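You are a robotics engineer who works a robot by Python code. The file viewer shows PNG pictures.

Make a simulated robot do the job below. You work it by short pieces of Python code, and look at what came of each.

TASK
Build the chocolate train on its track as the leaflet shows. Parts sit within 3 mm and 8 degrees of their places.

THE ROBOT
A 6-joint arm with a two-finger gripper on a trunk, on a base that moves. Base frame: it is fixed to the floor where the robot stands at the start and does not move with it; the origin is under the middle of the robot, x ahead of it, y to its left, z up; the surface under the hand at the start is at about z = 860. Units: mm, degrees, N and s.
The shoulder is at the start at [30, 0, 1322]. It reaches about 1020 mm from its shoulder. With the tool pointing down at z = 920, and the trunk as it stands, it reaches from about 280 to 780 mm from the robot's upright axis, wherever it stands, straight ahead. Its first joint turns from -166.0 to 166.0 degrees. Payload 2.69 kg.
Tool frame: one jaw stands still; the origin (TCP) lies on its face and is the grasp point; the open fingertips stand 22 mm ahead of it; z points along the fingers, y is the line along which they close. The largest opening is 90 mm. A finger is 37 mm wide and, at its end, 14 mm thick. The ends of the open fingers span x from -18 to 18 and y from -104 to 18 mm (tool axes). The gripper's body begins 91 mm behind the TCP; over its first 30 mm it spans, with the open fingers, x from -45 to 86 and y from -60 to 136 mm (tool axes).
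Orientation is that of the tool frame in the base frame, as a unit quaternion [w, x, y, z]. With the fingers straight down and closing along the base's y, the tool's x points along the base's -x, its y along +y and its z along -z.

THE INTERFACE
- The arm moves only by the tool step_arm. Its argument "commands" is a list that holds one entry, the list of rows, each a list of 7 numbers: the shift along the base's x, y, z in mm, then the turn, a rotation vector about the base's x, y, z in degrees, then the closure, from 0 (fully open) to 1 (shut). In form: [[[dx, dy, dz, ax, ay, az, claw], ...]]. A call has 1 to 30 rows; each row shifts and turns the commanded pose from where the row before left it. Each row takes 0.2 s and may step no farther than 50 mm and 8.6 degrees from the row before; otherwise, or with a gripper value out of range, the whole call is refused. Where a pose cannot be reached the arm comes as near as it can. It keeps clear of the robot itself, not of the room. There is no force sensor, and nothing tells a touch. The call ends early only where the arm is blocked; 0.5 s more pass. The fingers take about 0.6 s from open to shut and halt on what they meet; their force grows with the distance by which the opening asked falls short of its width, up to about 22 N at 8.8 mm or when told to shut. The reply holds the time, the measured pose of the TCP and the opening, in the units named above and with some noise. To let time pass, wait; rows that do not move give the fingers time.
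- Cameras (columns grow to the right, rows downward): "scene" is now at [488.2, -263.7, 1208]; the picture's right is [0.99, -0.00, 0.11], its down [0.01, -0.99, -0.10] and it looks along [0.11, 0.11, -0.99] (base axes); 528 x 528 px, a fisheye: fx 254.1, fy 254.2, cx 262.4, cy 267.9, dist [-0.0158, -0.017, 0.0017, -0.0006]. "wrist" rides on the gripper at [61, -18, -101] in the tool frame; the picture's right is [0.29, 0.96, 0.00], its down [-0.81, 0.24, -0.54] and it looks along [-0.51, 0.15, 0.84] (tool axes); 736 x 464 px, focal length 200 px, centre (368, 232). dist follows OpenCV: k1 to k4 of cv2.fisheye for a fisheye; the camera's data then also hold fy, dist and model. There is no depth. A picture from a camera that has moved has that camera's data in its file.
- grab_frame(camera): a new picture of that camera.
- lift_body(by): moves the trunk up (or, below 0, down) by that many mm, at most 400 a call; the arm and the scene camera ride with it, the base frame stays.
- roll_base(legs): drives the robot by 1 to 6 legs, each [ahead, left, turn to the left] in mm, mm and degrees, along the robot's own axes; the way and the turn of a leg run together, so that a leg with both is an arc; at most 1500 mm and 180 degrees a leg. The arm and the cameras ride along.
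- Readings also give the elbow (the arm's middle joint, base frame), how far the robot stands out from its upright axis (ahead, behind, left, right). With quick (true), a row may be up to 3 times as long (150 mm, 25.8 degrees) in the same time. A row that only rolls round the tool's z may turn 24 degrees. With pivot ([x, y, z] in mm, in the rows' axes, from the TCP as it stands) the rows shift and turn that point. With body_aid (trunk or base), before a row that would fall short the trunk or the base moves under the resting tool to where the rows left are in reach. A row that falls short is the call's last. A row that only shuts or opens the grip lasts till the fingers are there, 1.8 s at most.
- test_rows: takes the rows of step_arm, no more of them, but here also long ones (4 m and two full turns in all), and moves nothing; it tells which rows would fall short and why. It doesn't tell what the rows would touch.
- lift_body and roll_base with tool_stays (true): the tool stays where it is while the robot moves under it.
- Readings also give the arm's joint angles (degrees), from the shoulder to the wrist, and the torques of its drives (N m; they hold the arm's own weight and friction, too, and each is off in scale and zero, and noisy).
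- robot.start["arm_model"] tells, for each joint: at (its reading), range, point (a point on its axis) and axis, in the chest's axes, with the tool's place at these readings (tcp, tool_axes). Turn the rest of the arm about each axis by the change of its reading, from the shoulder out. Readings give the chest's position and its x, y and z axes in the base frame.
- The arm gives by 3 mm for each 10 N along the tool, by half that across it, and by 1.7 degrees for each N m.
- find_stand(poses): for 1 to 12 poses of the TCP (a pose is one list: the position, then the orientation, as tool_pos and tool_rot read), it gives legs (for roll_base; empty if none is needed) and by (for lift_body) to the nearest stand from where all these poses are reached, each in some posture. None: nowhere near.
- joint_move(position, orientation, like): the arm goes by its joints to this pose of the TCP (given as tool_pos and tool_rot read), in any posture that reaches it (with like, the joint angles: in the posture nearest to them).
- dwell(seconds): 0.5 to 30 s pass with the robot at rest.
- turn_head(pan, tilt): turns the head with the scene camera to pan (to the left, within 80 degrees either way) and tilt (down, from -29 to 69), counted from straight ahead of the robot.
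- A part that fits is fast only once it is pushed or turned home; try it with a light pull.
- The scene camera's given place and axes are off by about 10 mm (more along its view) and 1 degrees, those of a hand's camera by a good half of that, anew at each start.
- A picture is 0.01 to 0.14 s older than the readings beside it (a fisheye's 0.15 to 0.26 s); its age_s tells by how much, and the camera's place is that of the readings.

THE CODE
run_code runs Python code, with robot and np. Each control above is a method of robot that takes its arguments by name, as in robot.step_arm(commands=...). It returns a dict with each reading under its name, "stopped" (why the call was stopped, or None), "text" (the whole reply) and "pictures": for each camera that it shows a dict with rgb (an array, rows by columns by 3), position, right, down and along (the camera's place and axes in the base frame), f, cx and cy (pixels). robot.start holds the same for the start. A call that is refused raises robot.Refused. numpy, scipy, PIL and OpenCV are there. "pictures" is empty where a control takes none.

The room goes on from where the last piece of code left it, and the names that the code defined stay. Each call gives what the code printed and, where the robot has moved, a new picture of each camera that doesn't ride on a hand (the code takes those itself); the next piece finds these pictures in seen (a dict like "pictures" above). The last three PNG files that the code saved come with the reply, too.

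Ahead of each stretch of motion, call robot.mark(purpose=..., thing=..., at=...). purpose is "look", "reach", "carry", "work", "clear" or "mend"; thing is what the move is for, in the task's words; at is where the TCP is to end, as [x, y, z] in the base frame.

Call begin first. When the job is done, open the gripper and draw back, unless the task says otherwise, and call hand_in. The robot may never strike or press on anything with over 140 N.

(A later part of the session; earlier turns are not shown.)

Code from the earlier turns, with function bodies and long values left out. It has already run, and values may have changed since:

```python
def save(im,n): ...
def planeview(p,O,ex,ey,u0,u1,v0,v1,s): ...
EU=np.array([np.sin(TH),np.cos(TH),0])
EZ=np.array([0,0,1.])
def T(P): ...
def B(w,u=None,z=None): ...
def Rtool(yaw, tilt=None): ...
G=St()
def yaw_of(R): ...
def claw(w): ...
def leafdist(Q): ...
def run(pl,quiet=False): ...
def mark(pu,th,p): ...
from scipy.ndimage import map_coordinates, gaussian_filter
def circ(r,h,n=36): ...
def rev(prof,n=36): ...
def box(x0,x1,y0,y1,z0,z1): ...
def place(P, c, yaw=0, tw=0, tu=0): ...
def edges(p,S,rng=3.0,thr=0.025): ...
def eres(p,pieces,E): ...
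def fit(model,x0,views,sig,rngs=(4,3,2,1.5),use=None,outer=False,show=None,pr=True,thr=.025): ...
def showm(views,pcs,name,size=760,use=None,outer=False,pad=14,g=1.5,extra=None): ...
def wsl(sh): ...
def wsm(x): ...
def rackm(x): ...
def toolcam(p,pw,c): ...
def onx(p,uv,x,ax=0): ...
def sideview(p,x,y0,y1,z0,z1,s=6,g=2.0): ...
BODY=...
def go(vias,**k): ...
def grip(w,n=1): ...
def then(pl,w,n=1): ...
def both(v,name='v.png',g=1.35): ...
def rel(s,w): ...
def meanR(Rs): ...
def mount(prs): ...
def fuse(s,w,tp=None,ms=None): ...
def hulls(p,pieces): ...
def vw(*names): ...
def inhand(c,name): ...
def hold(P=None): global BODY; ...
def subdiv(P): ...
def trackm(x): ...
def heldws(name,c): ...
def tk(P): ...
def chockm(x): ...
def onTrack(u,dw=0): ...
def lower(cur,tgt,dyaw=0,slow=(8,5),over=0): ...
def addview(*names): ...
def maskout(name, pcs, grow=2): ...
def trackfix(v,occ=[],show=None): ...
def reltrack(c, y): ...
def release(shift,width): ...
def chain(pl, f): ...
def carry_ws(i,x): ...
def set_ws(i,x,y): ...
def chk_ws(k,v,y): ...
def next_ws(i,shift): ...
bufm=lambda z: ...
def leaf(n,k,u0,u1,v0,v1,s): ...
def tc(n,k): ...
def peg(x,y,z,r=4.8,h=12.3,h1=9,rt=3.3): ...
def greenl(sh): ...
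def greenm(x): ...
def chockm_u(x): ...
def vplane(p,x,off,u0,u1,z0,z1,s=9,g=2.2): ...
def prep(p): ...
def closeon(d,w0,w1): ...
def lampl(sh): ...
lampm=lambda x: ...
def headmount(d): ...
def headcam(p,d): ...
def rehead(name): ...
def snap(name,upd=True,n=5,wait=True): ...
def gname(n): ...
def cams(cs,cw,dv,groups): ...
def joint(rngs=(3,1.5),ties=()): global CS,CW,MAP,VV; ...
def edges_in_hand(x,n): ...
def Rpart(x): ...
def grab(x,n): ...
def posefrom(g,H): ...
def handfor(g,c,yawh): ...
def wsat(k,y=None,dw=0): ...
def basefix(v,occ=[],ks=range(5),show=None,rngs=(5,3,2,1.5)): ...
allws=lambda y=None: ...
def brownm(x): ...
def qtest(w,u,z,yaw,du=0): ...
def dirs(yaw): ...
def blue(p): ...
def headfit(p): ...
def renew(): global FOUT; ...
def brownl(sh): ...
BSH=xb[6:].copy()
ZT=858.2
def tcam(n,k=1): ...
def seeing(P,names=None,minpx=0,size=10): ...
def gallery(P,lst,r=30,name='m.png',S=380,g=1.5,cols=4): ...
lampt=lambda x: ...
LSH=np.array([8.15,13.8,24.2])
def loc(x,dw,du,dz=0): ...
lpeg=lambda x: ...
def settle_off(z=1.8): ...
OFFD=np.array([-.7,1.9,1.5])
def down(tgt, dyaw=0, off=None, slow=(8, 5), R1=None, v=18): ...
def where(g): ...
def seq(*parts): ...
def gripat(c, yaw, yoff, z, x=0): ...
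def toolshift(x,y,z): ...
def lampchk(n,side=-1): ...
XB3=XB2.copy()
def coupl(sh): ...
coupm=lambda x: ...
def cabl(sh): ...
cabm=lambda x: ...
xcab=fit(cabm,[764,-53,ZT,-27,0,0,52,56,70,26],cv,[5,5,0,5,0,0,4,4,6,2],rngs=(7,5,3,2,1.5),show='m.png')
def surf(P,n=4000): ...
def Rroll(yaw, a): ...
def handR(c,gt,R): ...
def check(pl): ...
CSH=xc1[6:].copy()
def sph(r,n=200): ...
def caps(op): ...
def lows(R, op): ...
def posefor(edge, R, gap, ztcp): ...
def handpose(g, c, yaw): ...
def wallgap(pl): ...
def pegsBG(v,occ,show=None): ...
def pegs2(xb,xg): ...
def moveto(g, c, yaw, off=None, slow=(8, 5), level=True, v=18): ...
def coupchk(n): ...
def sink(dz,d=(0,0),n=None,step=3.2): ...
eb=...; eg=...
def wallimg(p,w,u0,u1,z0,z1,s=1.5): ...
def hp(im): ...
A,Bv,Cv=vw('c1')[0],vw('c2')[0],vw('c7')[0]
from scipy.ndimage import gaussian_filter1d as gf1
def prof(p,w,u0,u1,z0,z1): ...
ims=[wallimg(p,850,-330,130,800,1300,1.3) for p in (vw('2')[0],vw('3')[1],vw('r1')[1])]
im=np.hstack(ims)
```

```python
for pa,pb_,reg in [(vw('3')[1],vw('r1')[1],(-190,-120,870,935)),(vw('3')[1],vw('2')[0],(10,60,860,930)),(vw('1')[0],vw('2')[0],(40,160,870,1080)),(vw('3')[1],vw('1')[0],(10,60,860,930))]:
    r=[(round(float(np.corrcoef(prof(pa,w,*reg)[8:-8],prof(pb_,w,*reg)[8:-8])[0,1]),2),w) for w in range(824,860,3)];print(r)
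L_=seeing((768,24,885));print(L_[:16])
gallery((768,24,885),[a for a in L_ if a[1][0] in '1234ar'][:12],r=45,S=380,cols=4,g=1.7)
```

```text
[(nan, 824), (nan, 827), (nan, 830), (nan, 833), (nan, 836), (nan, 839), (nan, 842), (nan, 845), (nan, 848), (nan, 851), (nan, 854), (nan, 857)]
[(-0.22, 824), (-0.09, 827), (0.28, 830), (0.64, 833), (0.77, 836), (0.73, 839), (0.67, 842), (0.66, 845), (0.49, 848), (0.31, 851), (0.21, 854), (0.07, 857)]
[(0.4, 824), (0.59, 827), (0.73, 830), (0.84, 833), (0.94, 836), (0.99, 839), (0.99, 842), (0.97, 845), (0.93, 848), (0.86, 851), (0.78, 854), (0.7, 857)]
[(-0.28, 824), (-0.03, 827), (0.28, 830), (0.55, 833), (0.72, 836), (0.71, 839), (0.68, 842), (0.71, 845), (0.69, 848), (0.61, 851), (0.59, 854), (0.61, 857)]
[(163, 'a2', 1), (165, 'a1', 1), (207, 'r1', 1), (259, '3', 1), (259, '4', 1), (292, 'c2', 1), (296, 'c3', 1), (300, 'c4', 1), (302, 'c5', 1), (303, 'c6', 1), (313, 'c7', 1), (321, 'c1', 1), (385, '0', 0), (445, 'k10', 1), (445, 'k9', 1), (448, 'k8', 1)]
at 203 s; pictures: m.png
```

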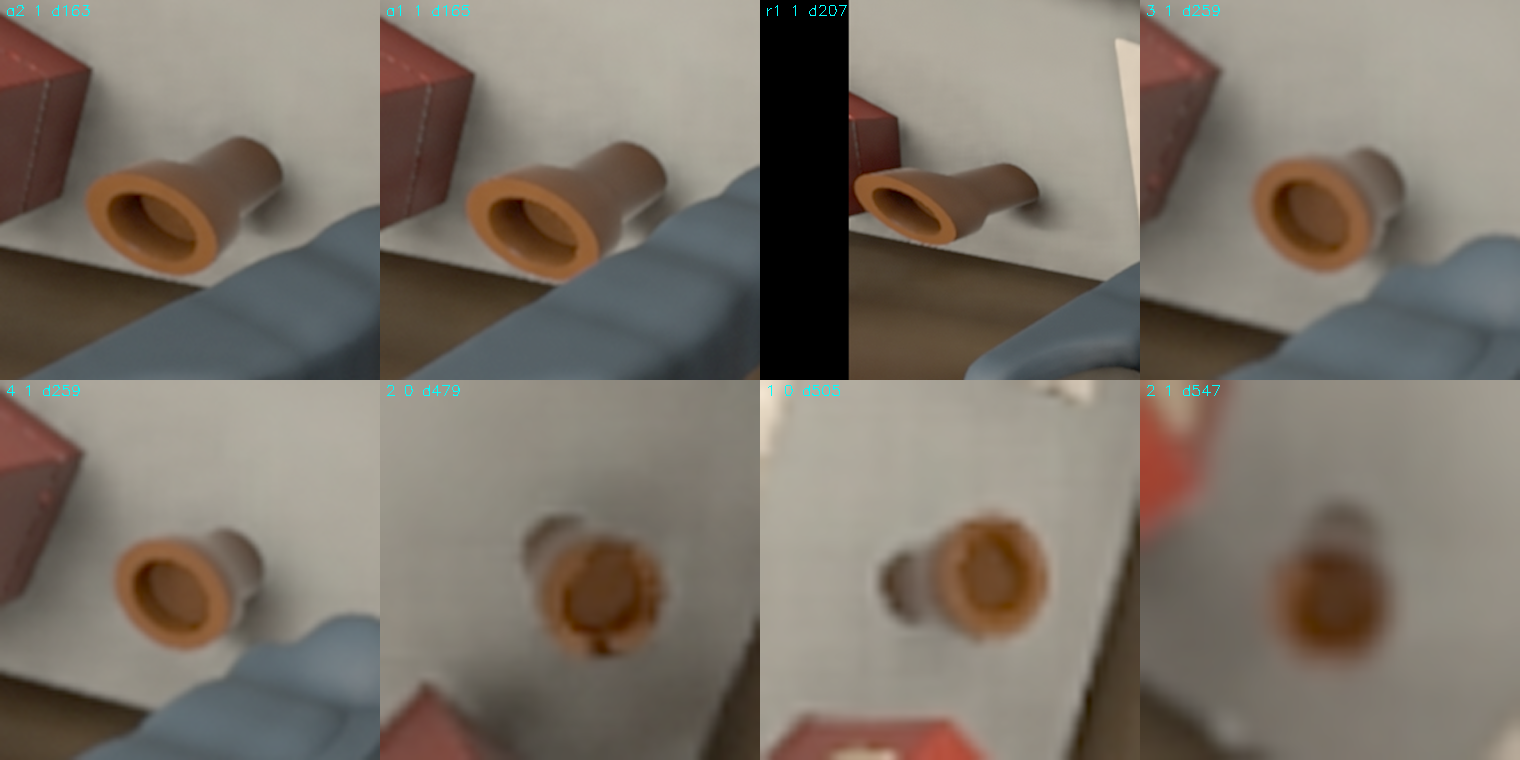

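```python
WALL=837
def wallgap(pl): return round(WALL-max(T(BODY@R.T+p)[:,0].max() for p,R,c in pl))
def chiml(sh): r0,h0,r1,h1,h,ri=sh;return [rev([(r0,0),(r0,h0)],28),rev([(r0,h0),(r1,h1),(r1,h)],28),rev([(ri,h+.45),(ri,h+.5)],24)]
chimm=lambda x:[place(P,x[:3],0,x[3],x[4]) for P in chiml(x[5:])]
cv=[vw('a2')[1],vw('a1')[1],vw('r1')[1],vw('3')[1]]
xch=fit(chimm,[768,24,ZT,0,0,10,32,14.5,45,52,9.5],cv,[5,5,0,0,0,2,5,2,5,5,2],rngs=(8,6,4,3,2,1.5),show='m.png')
YC=-8
h=gripat(xcab,YC,36.5,ZT+77.8+2,x=-4);print(h,qtest(*h,YC))
G.off=B(*OFFD)
a,b=seq(lambda:[(G.P+B(0,0,.8),G.R,claw(24.5)),(G.P+B(1.2,0,2.5),G.R,claw(24.5))],
        lambda:go([(363,-37,1030),(530,-28,1192),(h[0],h[1],1192),(h[0],h[1],995)],yaw=YC,yspan=(.1,.55),rspan=(.05,.25),width=78,rad=70,cspan=(.15,.6),vstart=(15,10),v=45,acc=16))
ok=check(a+b);print(ok,wallgap(b),[round(leafdist(BODY@R.T+p).min()) for p,R,c in b])
```

```text
[772.0, 24.1, 858.2, 0.0, 0.0, 9.6, 23.5, 13.9, 31.9, 44.2, 13.0] n [157, 157, 193, 104] med [0.4, 0.32, 0.26, 0.57]
[765.95865912 -15.88563228 938.        ] (array([16., 89., 51.,  0., 40., 11.]), np.float64(0.0), 142)
rows 31 hand-leaflet 43 arm axis-leaflet 178 ikerr 0.0 max|q4| 2 q end [16. 81. 59.  0. 40. 11.] | every row is in reach
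True 6 [68, 73, 82, 85, 83, 79, 70, 59, 52, 55, 64, 76, 88, 85, 76, 65, 54, 46, 43, 43, 43, 58, 90, 112, 91, 59, 50, 50, 50]
at 203 s; pictures: scene, m.png
```

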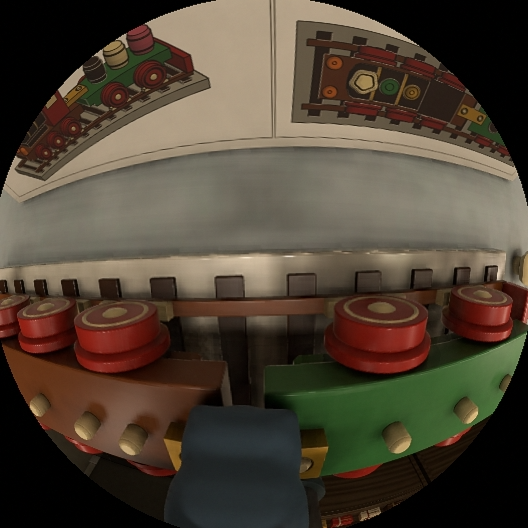

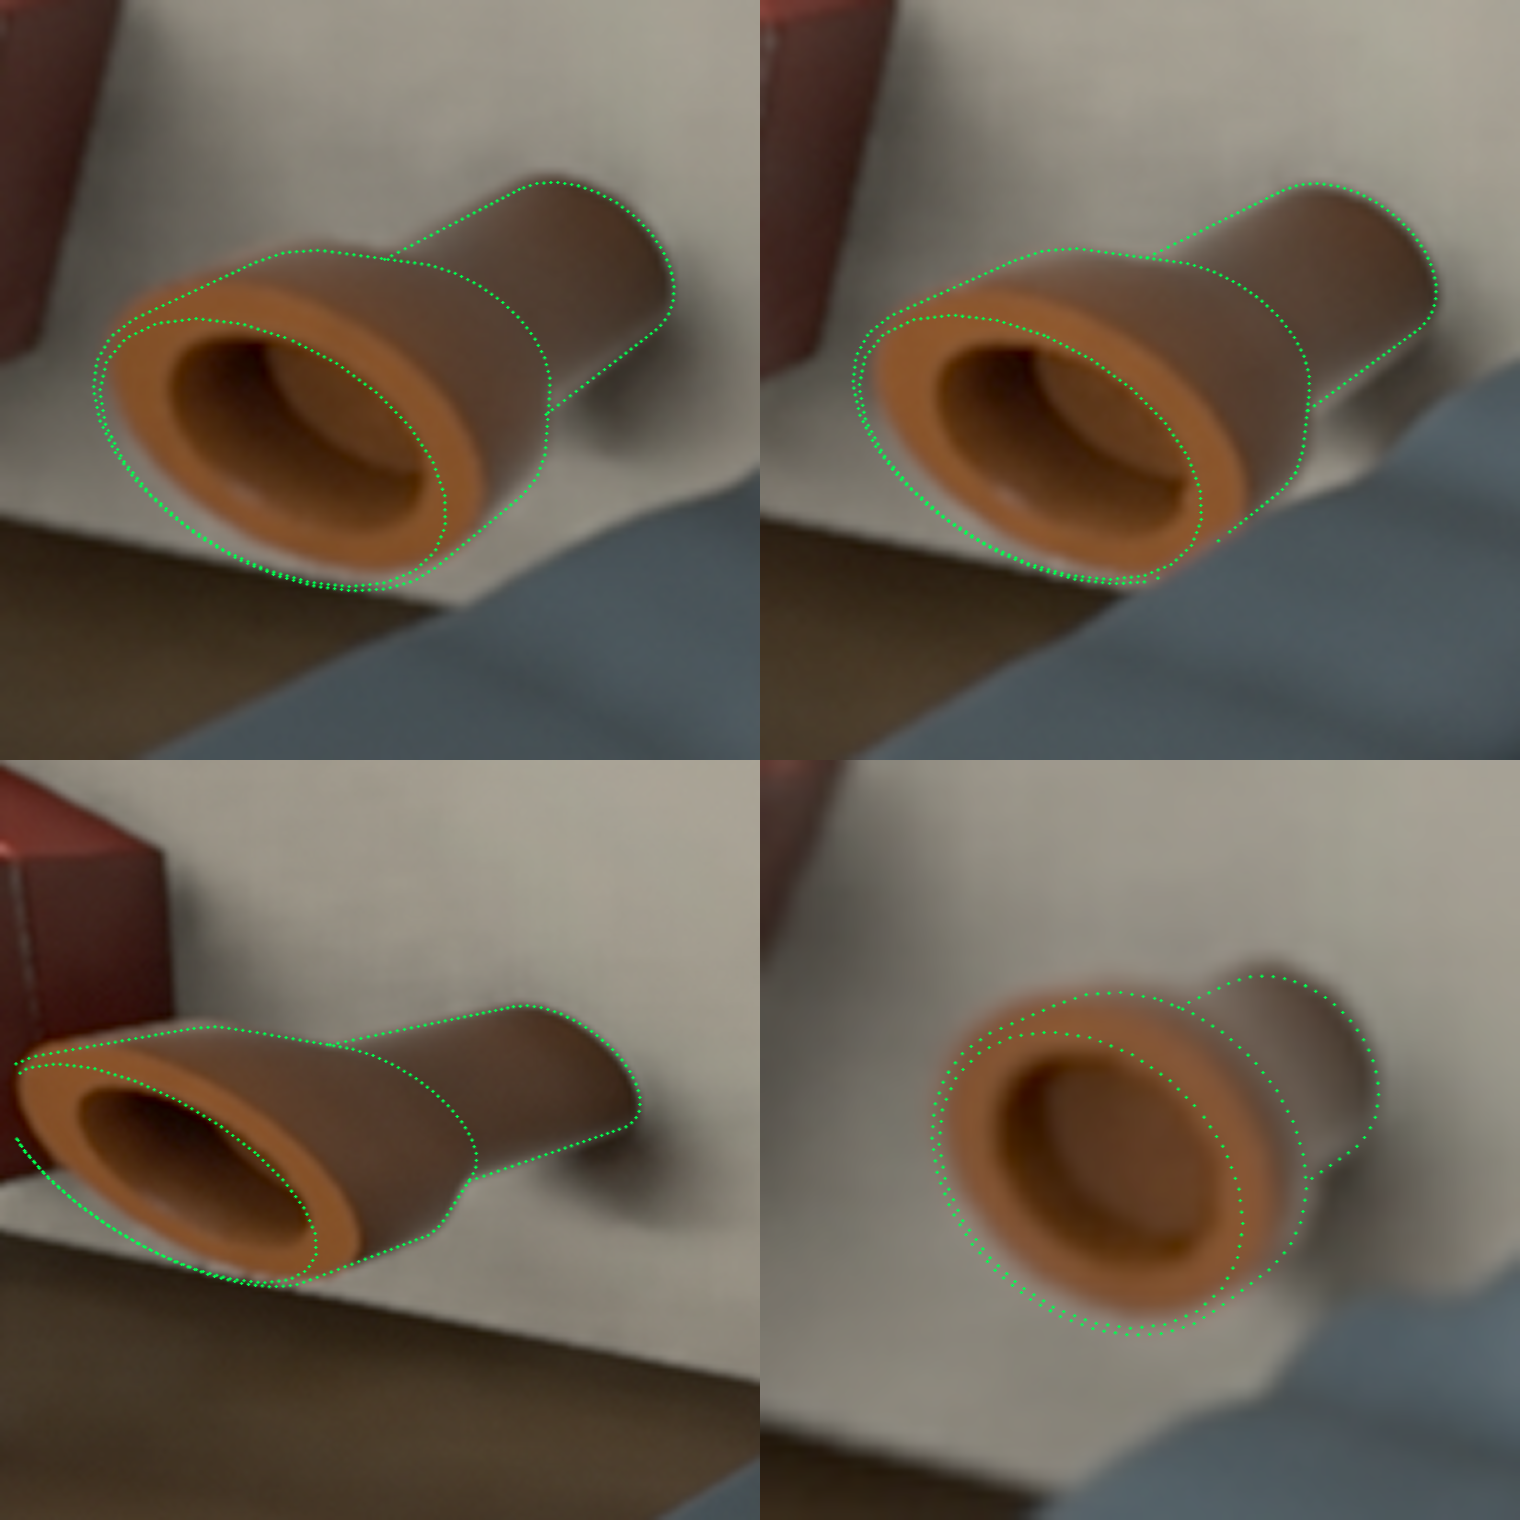

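```python
YC=-6
h=gripat(xcab,YC,37,ZT+77.8+2,x=-4);print(h)
a,b=seq(lambda:[(G.P+B(0,0,.8),G.R,claw(24.5)),(G.P+B(1.2,0,2.5),G.R,claw(24.5))],
        lambda:go([(363,-37,1030),(530,-28,1192),(h[0]-6,h[1],1192),(h[0]-2,h[1],990)],yaw=YC,yspan=(.1,.55),rspan=(.05,.25),width=78,rad=70,cspan=(.15,.6),vstart=(15,10),v=45,acc=16))
ok=check(a+b);print(ok,wallgap(b))
if ok:
    mark('clear','yellow coupling',(363,-37,1000));run(a,quiet=True)
    mark('reach','red cab',h);run(b);v=snap('e1')
    def cabl(sh): L,W,H,d,r,hh=sh;return [box(-W/2,W/2,-L/2,L/2,0,H)]+[peg(0,s*d/2,H,r,hh,hh-2.4,r-1) for s in(1,-1)]
    xe1=fit(cabm,np.r_[xcab,3.9,8],v,[4,4,1.5,3,0,0,2,2,2,1,1,2],rngs=(5,3,2,1.5),show='m.png');both(v)
```

```text
[764.72937877 -15.37168521 938.        ]
rows 31 hand-leaflet 43 arm axis-leaflet 172 ikerr 0.0 max|q4| 3 q end [16. 81. 60.  0. 39.  9.] | every row is in reach
True 14
t 210.6 cmd [763.4 -17.3 988.5] meas-cmd [-1.3  1.3  1.9] rot [-0.25  0.2  -0.18] grip 77.7 q [15.7, 79.6, 0.0, 62.0, -0.4, 38.3, 9.5] tq [-2.18, -35.81, 2.38, -6.17, 0.2, 0.1, -0.42] chest [44.2, -79.3, 1466.5]
e1 hand [762.4 -16.6 991.3] off [-1.1  0.7  2.8] yaw -6.18 tilt [-0.31  0.08] spread 0.5 head [-0.06 -0.04] 50
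[764.4, -52.0, 858.5, -23.9, 0.0, 0.0, 52.9, 52.7, 78.1, 25.9, 4.0, 8.1] n [147, 176] med [0.13, 0.11]
at 211 s; pictures: scene, m.png, v.png
```

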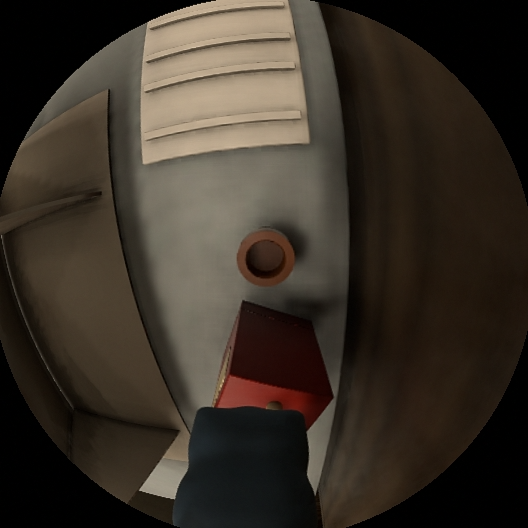

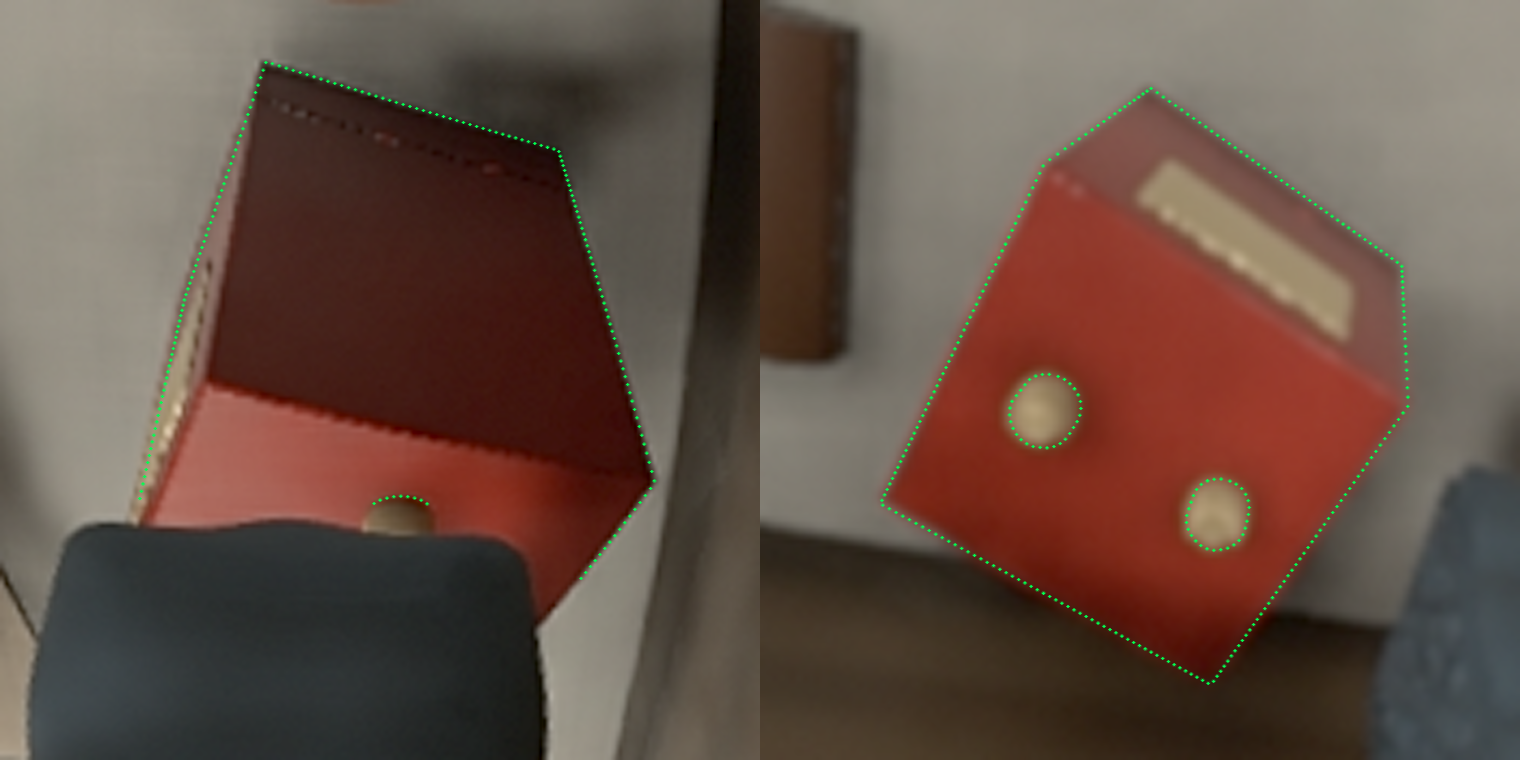

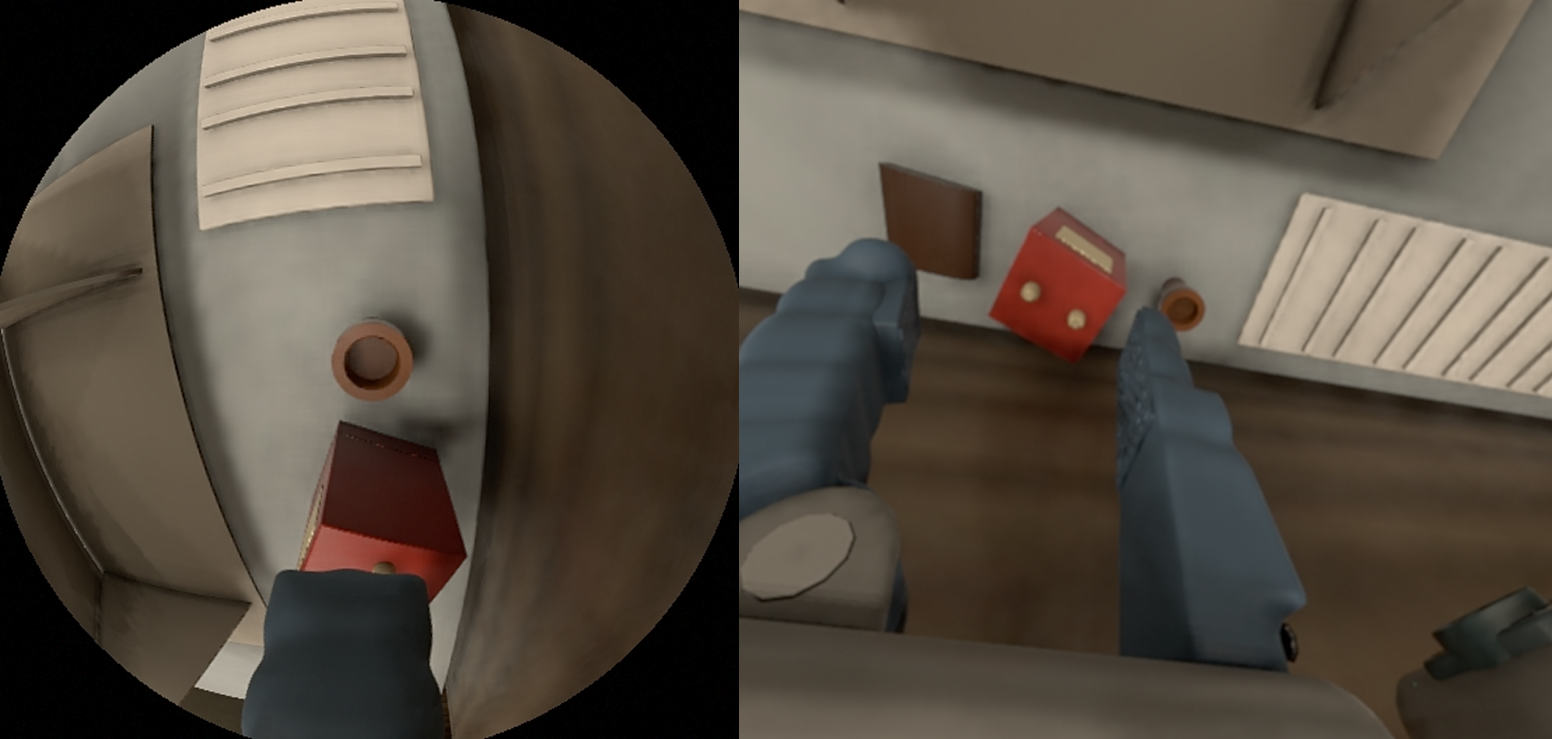

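```python
CABSH=xe1[6:].copy()
h=gripat(xe1,YC,37,xe1[2]+78.1-3,x=-4)
pl=down(h,off=[-.7,1.6,1.6],slow=(8,6))
print(wallgap(pl))
if check(pl):
    run(pl);v=snap('e2')
    xe2=fit(cabm,xe1,v,[3,3,1.5,3,0,0]+[0]*6,rngs=(4,3,2,1.5),show='m.png');P,R=G.H
    print(((cabm(xe2)[0]-P)@R).round(1)[1::2])
```

```text
13
rows 6 hand-leaflet 49 arm axis-leaflet 138 ikerr 0.0 max|q4| 0 q end [16. 89. 52.  0. 39.  9.] | every row is in reach
t 212.8 cmd [765.  -16.4 932. ] meas-cmd [-1.8  0.5  1.1] rot [-0.27  0.32 -0.18] grip 77.7 q [15.6, 87.8, 0.0, 53.3, -0.4, 38.8, 9.6] tq [-1.47, -35.64, 2.36, -6.35, 0.28, 0.12, -0.48] chest [44.3, -79.3, 1466.5]
e2 hand [764.2 -15.3 934.8] off [-0.8  1.1  2.8] yaw -6.19 tilt [-0.32  0.06] spread 0.8 head [0. 0.] 49
[764.6, -52.5, 858.4, -24.2, 0.0, 0.0, 52.9, 52.7, 78.1, 25.9, 4.0, 8.1] n [129, 249] med [0.31, 0.13]
[[ 28.9 -53.9  -1.4]
 [ 12.5  -3.7  -1.7]
 [-21.3 -70.2  -1.3]
 [-37.6 -19.9  -1.6]]
at 213 s; pictures: scene, m.png
```

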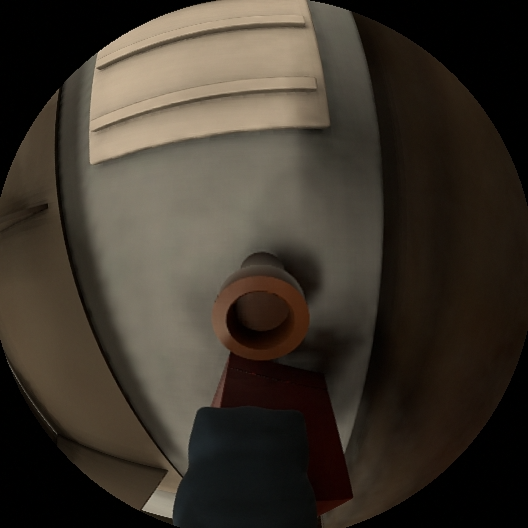

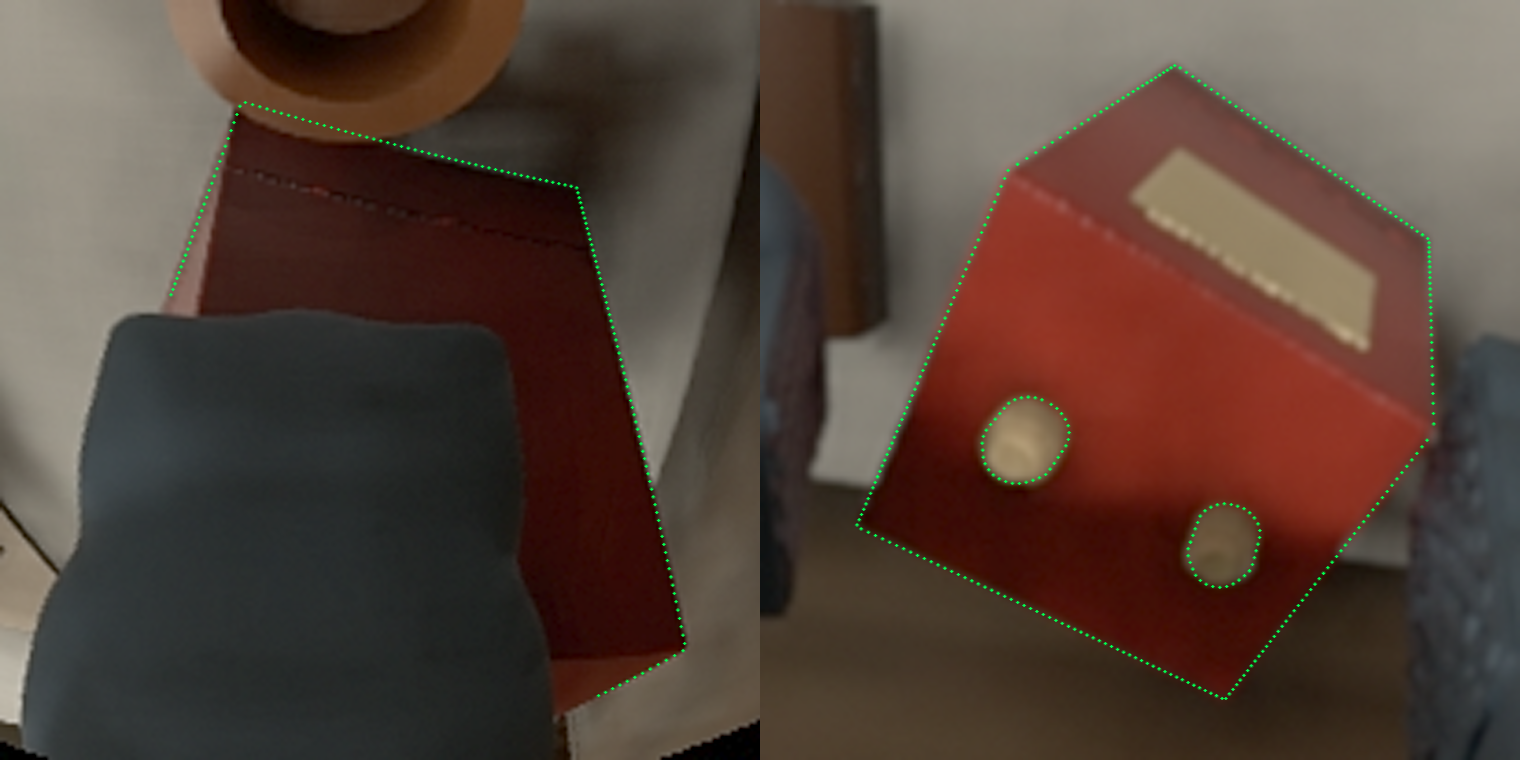

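```python
ey=toolshift(0,-1,0);p0=G.P.copy()
r=run([(p0+2.2*ey,G.R,claw(73)),(p0+3.5*ey,G.R,claw(69)),(p0+4.6*ey,G.R,claw(64)),(p0+5.8*ey,G.R,claw(59))])
print(r['grip_width'])
if r['grip_width']<63.5:
    r=run([(p0+8*ey,G.R,claw(55)),(p0+10*ey,G.R,claw(50)),(p0+10.2*ey,G.R,claw(45))])
v=snap('e3')
op=r['grip_width'];g0=-6-max(0,(op-53)/14.5*18)
xe3=fit(cabm,np.r_[xe2[:3],g0,0,0,CABSH],v,[4,4,1.5,8,3,3]+[0]*6,rngs=(8,6,4,3,2,1.5),show='m.png');P,R=G.H
print(((cabm(xe3)[0]-P)@R).round(1))
```

```text
t 214.3 cmd [764.4 -22.2 932. ] meas-cmd [-1.6 -0.2  2.3] rot [-0.25  0.2  -0.18] grip 58.8 q [16.1, 87.7, 0.0, 53.6, -0.2, 38.7, 9.0] tq [-0.93, -34.68, 2.25, -5.74, 0.21, 0.16, -0.39] chest [44.0, -79.2, 1466.5]
58.8
t 215.5 cmd [763.9 -26.5 932. ] meas-cmd [-1.9  1.9  2.4] rot [-0.01  0.11 -0.18] grip 55.0 q [16.4, 87.6, 0.0, 54.0, 0.1, 38.3, 8.4] tq [-1.36, -34.4, 2.54, -5.73, 0.01, -0.08, -0.41] chest [43.8, -79.2, 1466.5]
e3 hand [762.9 -24.5 934.7] off [-1.1  2.   2.7] yaw -6.27 tilt [ 0.02 -0.03] spread 1.0 head [ 0. -0.] 52
[769.7, -52.4, 858.3, -8.1, 0.4, 0.5, 52.9, 52.7, 78.1, 25.9, 4.0, 8.1] n [147, 219] med [0.14, 0.13]
[[ 17.4 -52.6  76.3]
 [ 16.7 -53.   -1.8]
 [ 15.7   0.3  76.1]
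 [ 15.   -0.1  -2.1]
 [-35.3 -54.3  76.8]
 [-36.  -54.7  -1.3]
 [-37.   -1.4  76.5]
 [-37.7  -1.8  -1.6]]
at 216 s; pictures: scene, m.png
```

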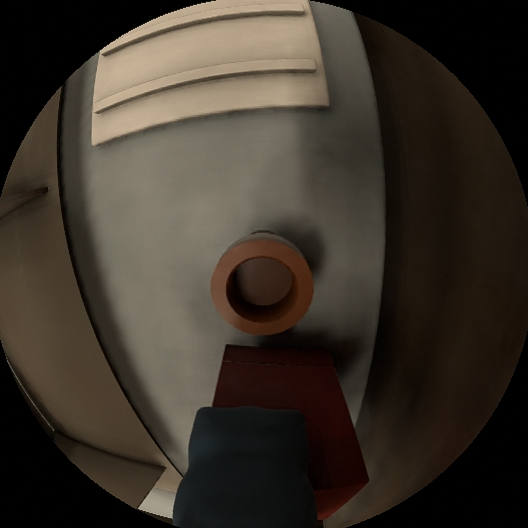

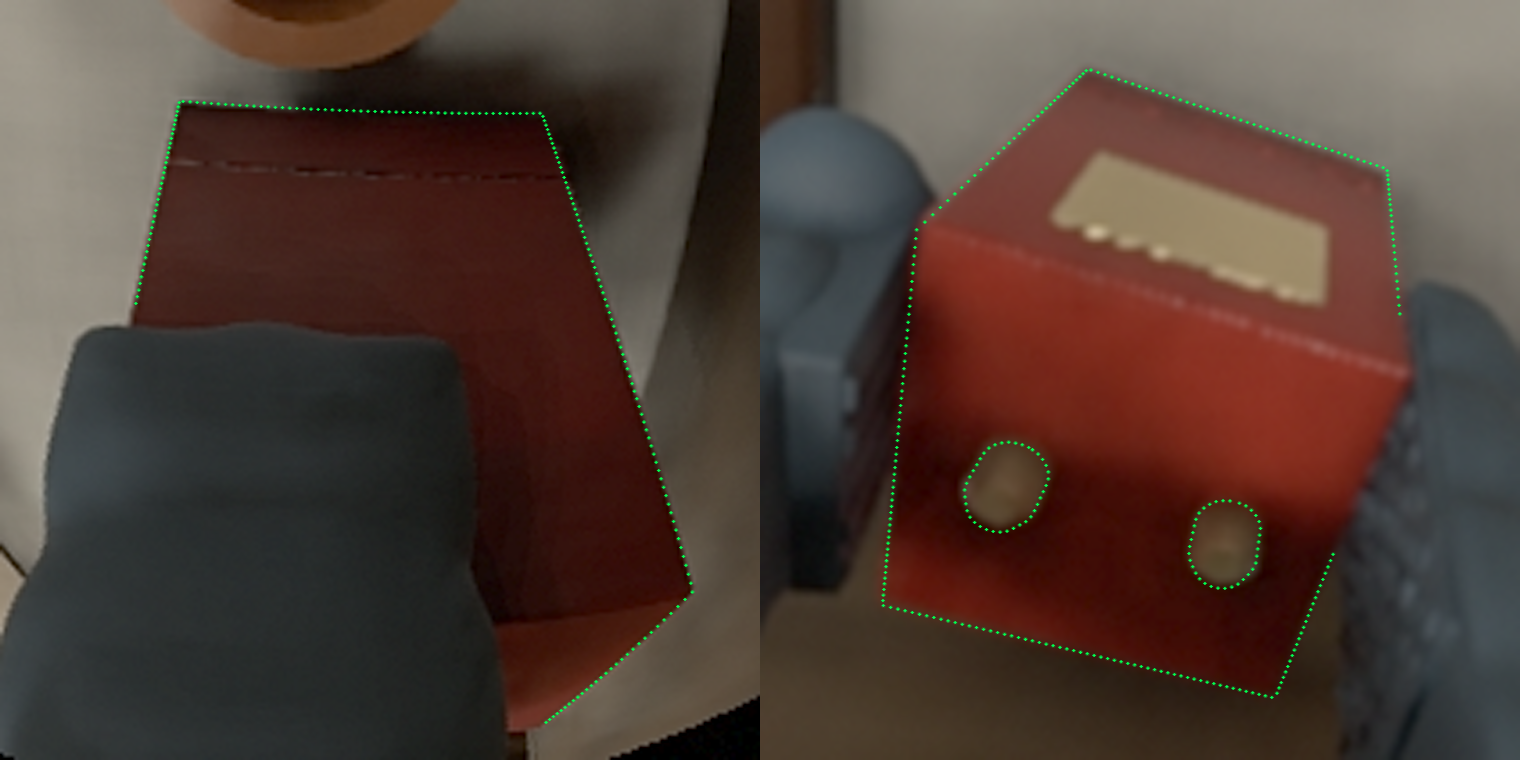

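```python
ge=grab(xe3,'e3');P,R=G.H
hold((np.vstack([surf(Q,300) for Q in cabm(xe3)[:1]])-P)@R)
mark('carry','red cab',(344.6,48.5,1009))
run([(G.P+B(0,0,4),G.R,G.c),(G.P+B(-1,0,14),G.R,G.c),(G.P+B(-3,0,28),G.R,G.c)])
v=snap('e4')
xe4=fit(cabm,np.r_[posefrom(ge,G.H),CABSH],v,[3,3,2,3,3,3]+[0]*6,rngs=(5,3,2,1.5),show='m.png');print(inhand(xe4,'e4').round(1),ge[0].round(1))
```

```text
t 217.1 cmd [760.9 -26.5 960. ] meas-cmd [-1.6  1.8  1.4] rot [ 0.1   0.13 -0.18] grip 54.8 q [16.4, 83.1, 0.0, 59.4, 0.0, 37.3, 8.5] tq [-1.38, -35.31, 2.48, -6.57, 0.32, 0.23, -0.49] chest [44.1, -79.3, 1466.5]
e4 hand [760.3 -25.1 961.8] off [-0.7  1.5  1.8] yaw -6.29 tilt [-0.   -0.02] spread 0.9 head [ 0. -0.] 52
[766.7, -53.3, 885.4, -7.9, -0.2, 0.5, 52.9, 52.7, 78.1, 25.9, 4.0, 8.1] n [183, 215] med [0.23, 0.16]
[ -9.5 -27.3  76.5] [ -9.8 -27.   76.4]
at 218 s; pictures: scene, m.png
```

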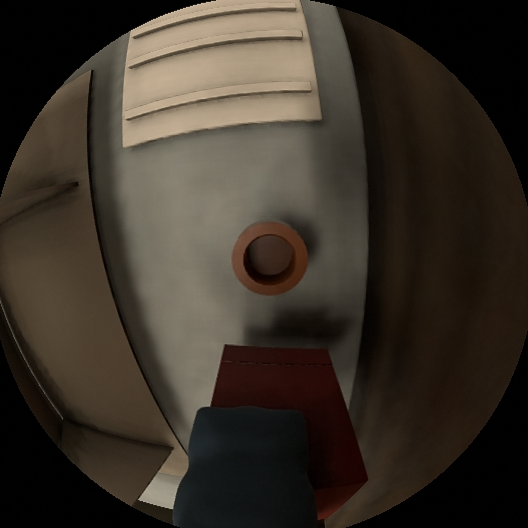

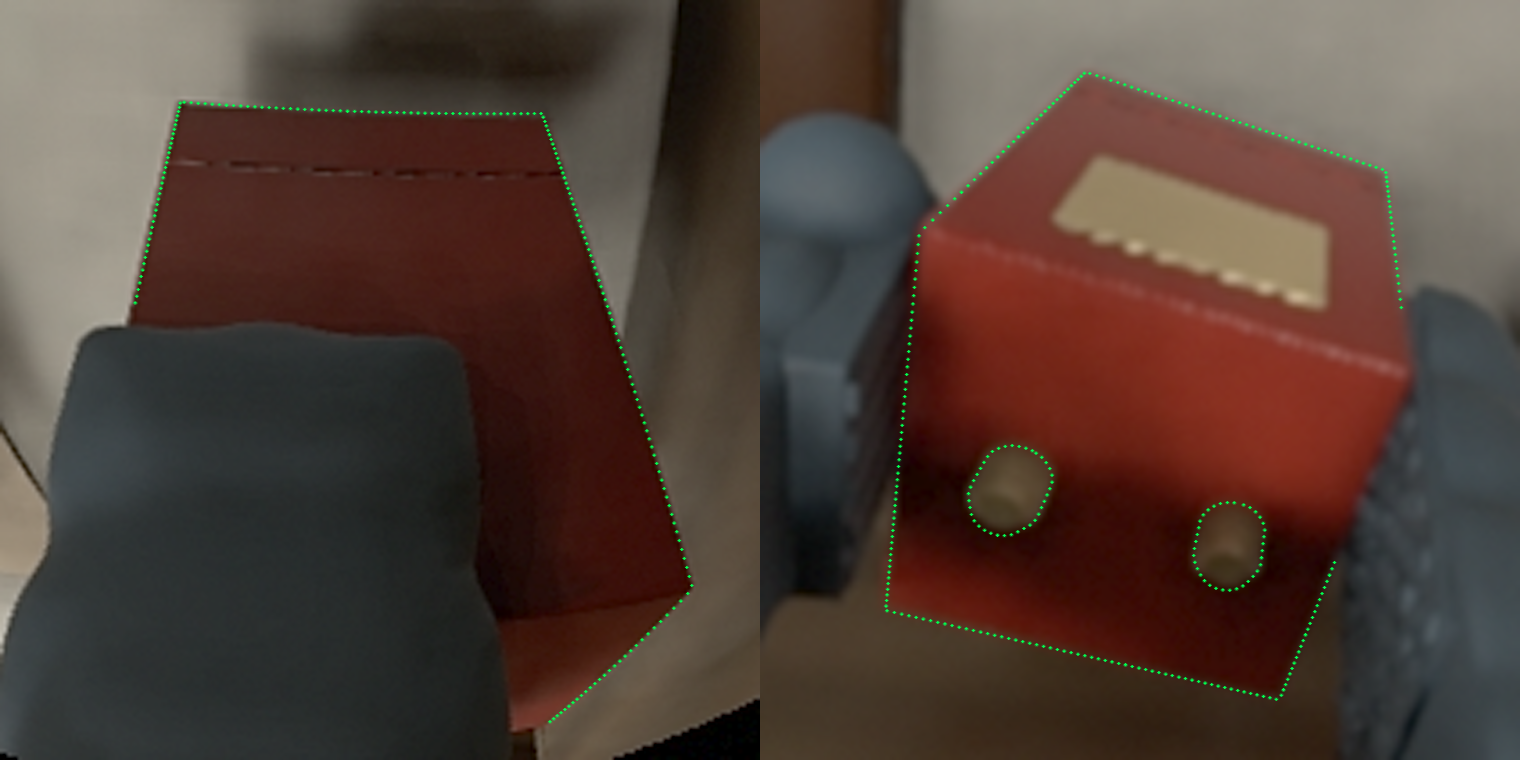

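```python
ge=grab(xe4,'e4')
pc=np.array([354.7,21.7,932.4]);h,Rh=handpose(ge,pc+[0,0,24],-.1);print(h,yaw_of(Rh))
Rh=Rtool(yaw_of(Rh));h=T(B(*(pc+[0,0,24]))-Rh@ge[0])
G.off=B(*OFFD)
pl=go([(752,-24,1060),(745,-20,1238),(540,16,1238),(h[0]+4,h[1],1100),h],yaw=yaw_of(Rh),yspan=(.35,.8),rad=70,v=45,acc=15)
ok=check(pl);print(wallgap(pl),[round(leafdist(BODY@R.T+p).min()) for p,R,c in pl])
if ok:
    run(pl);v=snap('e5')
    xe5=fit(cabm,np.r_[posefrom(ge,G.H),CABSH],v,[3,3,2,3,3,3]+[0]*6,rngs=(4,3,2,1.5));print(inhand(xe5,'e5').round(1))
    XC=np.r_[353.6,-37.2,941.6,-3.1,0,0,CSH]
    def extras(x): return lampm(np.r_[loc(x,BSH[9],BSH[8]),LSH])+lampm(np.r_[loc(x,-BSH[9],BSH[8]),LSH])+coupm(XC)[:1]
    xb=fit(lambda x:brownm(x)+extras(x)+cabm(xe5),XB3,v,[3,3,3,1,.4,.4]+[0]*12,use=[0,1,2,3,4,5,8,9])
    showm(v,brownm(xb)+extras(xb)+cabm(xe5),'m.png');both(v)
```

```text
[ 343.88446246   48.41820459 1032.90112812] 1.543110738662869
rows 20 hand-leaflet 33 arm axis-leaflet 158 ikerr 0.0 max|q4| 2 q end [ -2.  61. 141.  -0. -22.  20.] | every row is in reach
17 [45, 43, 40, 54, 90, 102, 94, 69, 40, 35, 33, 53, 77, 95, 113, 130, 139, 134, 126, 122]
t 222.4 cmd [ 345.2   46.8 1031.4] meas-cmd [-0.6  2.1  0.4] rot [-0.27  0.18 -0.26] grip 54.6 q [-2.7, 60.2, 0.0, 141.2, 0.6, -21.5, 19.6] tq [-1.19, -22.47, 2.31, 4.22, 0.24, 0.24, -0.49] chest [42.0, -77.9, 1466.6]
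e5 hand [ 344.6   47.7 1032.3] off [-0.6  0.9  0.9] yaw 1.20 tilt [-0.33 -0.09] spread 1.1 head [-0.03  0.04] 49
[353.9, 20.3, 956.0, -0.3, -0.7, 0.9, 52.9, 52.7, 78.1, 25.9, 4.0, 8.1] n [184, 189] med [0.2, 0.11]
[ -8.6 -27.1  76.4]
[353.1, 72.5, 932.9, 0.5, 0.7, -0.1, 205.4, 56.7, 17.7, -92.2, -63.4, -37.7, 0.9, 50.9, 92.7, 18.7, 3.9, 9.0] n [392, 183] med [0.19, 0.31]
at 223 s; pictures: scene, m.png, v.png
```

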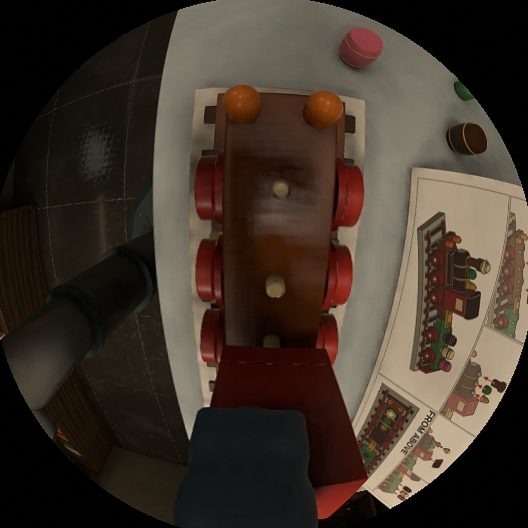

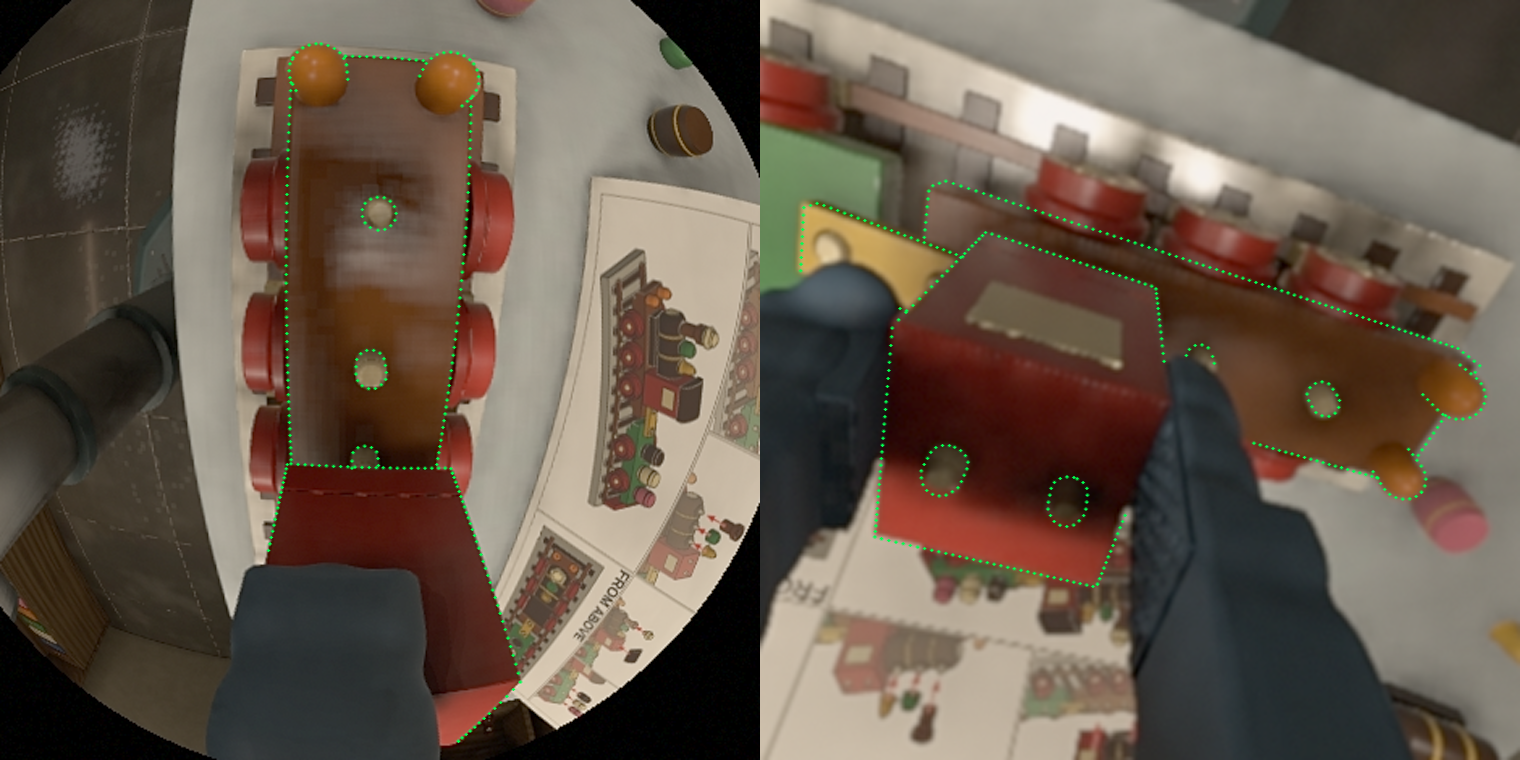

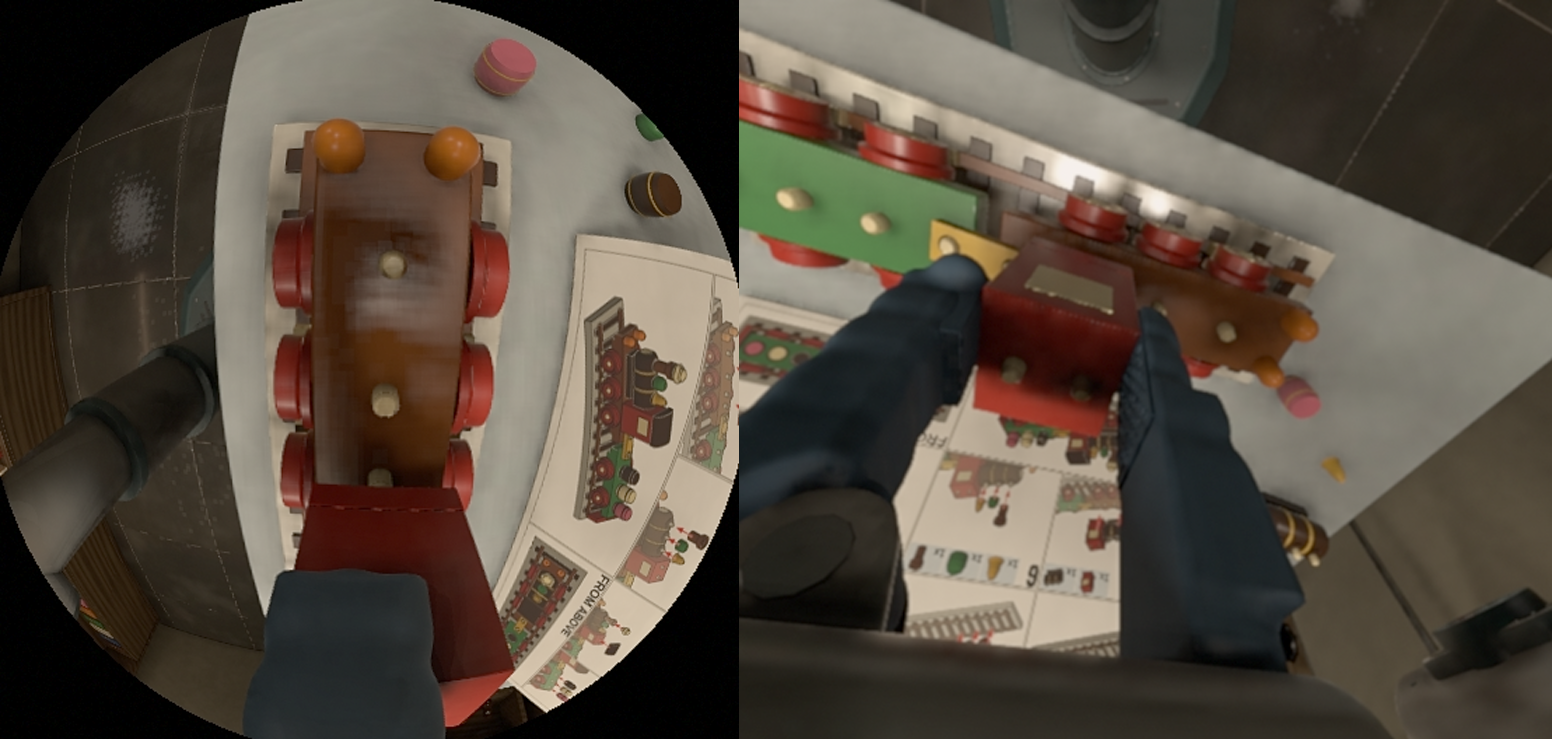

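```python
def pt(x,l): return T(place(np.array([l],float),x[:3],*x[3:6]))[0]
def cabchk(n):
    global ge,xb
    v=snap(n)
    x=fit(cabm,np.r_[posefrom(ge,G.H),CABSH],v,[2,2,2,2,2,2]+[0]*6,rngs=(3,2,1.5));print('in hand',inhand(x,n).round(1));ge=grab(x,n)
    xb=fit(lambda y:brownm(y)+extras(y)+cabm(x),xb,v,[3,3,3,1,1,.4]+[0]*12,use=[0,1,2,3,4,5,8,9])
    showm(v,brownm(xb)+extras(xb)+cabm(x),'m.png');e=x[:3]-pt(xb,[0,-50.53,0]);print('err',e.round(2),'yaw %.2f'%(x[3]-xb[3]));return e
ge=grab(xe5,'e5');pc=pt(xb,[0,-50.53,0])
pl=moveto(ge,pc+[0,0,14.8],xb[3]-.1,off=[-.7,1.3,1.4])
if check(pl): run(pl);e=cabchk('e6')
```

```text
rows 3 hand-leaflet 117 arm axis-leaflet 313 ikerr 0.0 max|q4| 1 q end [ -2.  63. 141.  -1. -24.  19.] | every row is in reach
t 224.0 cmd [ 343.4   47.1 1022.1] meas-cmd [-0.  -0.3  1.7] rot [-0.08  0.22 -0.2 ] grip 54.6 q [-2.2, 62.1, 0.0, 141.1, -0.9, -24.1, 19.6] tq [-2.29, -23.02, 2.56, 4.25, 0.34, 0.24, -0.41] chest [42.0, -78.0, 1466.6]
e6 hand [ 344.    47.9 1023.8] off [0.6 0.8 1.7] yaw 2.10 tilt [ 0.59 -0.7 ] spread 1.3 head [-0.03  0.05] 49
[354.5, 21.8, 947.2, 0.5, 0.2, 0.3, 52.9, 52.7, 78.1, 25.9, 4.0, 8.1] n [181, 191] med [0.19, 0.11]
in hand [ -8.6 -27.2  76.5]
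[353.8, 72.6, 933.6, 0.6, 0.7, 0.1, 205.4, 56.7, 17.7, -92.2, -63.4, -37.7, 0.9, 50.9, 92.7, 18.7, 3.9, 9.0] n [385, 192] med [0.17, 0.27]
err [ 0.15 -0.32 14.2 ] yaw -0.09
at 224 s; pictures: scene, m.png
```

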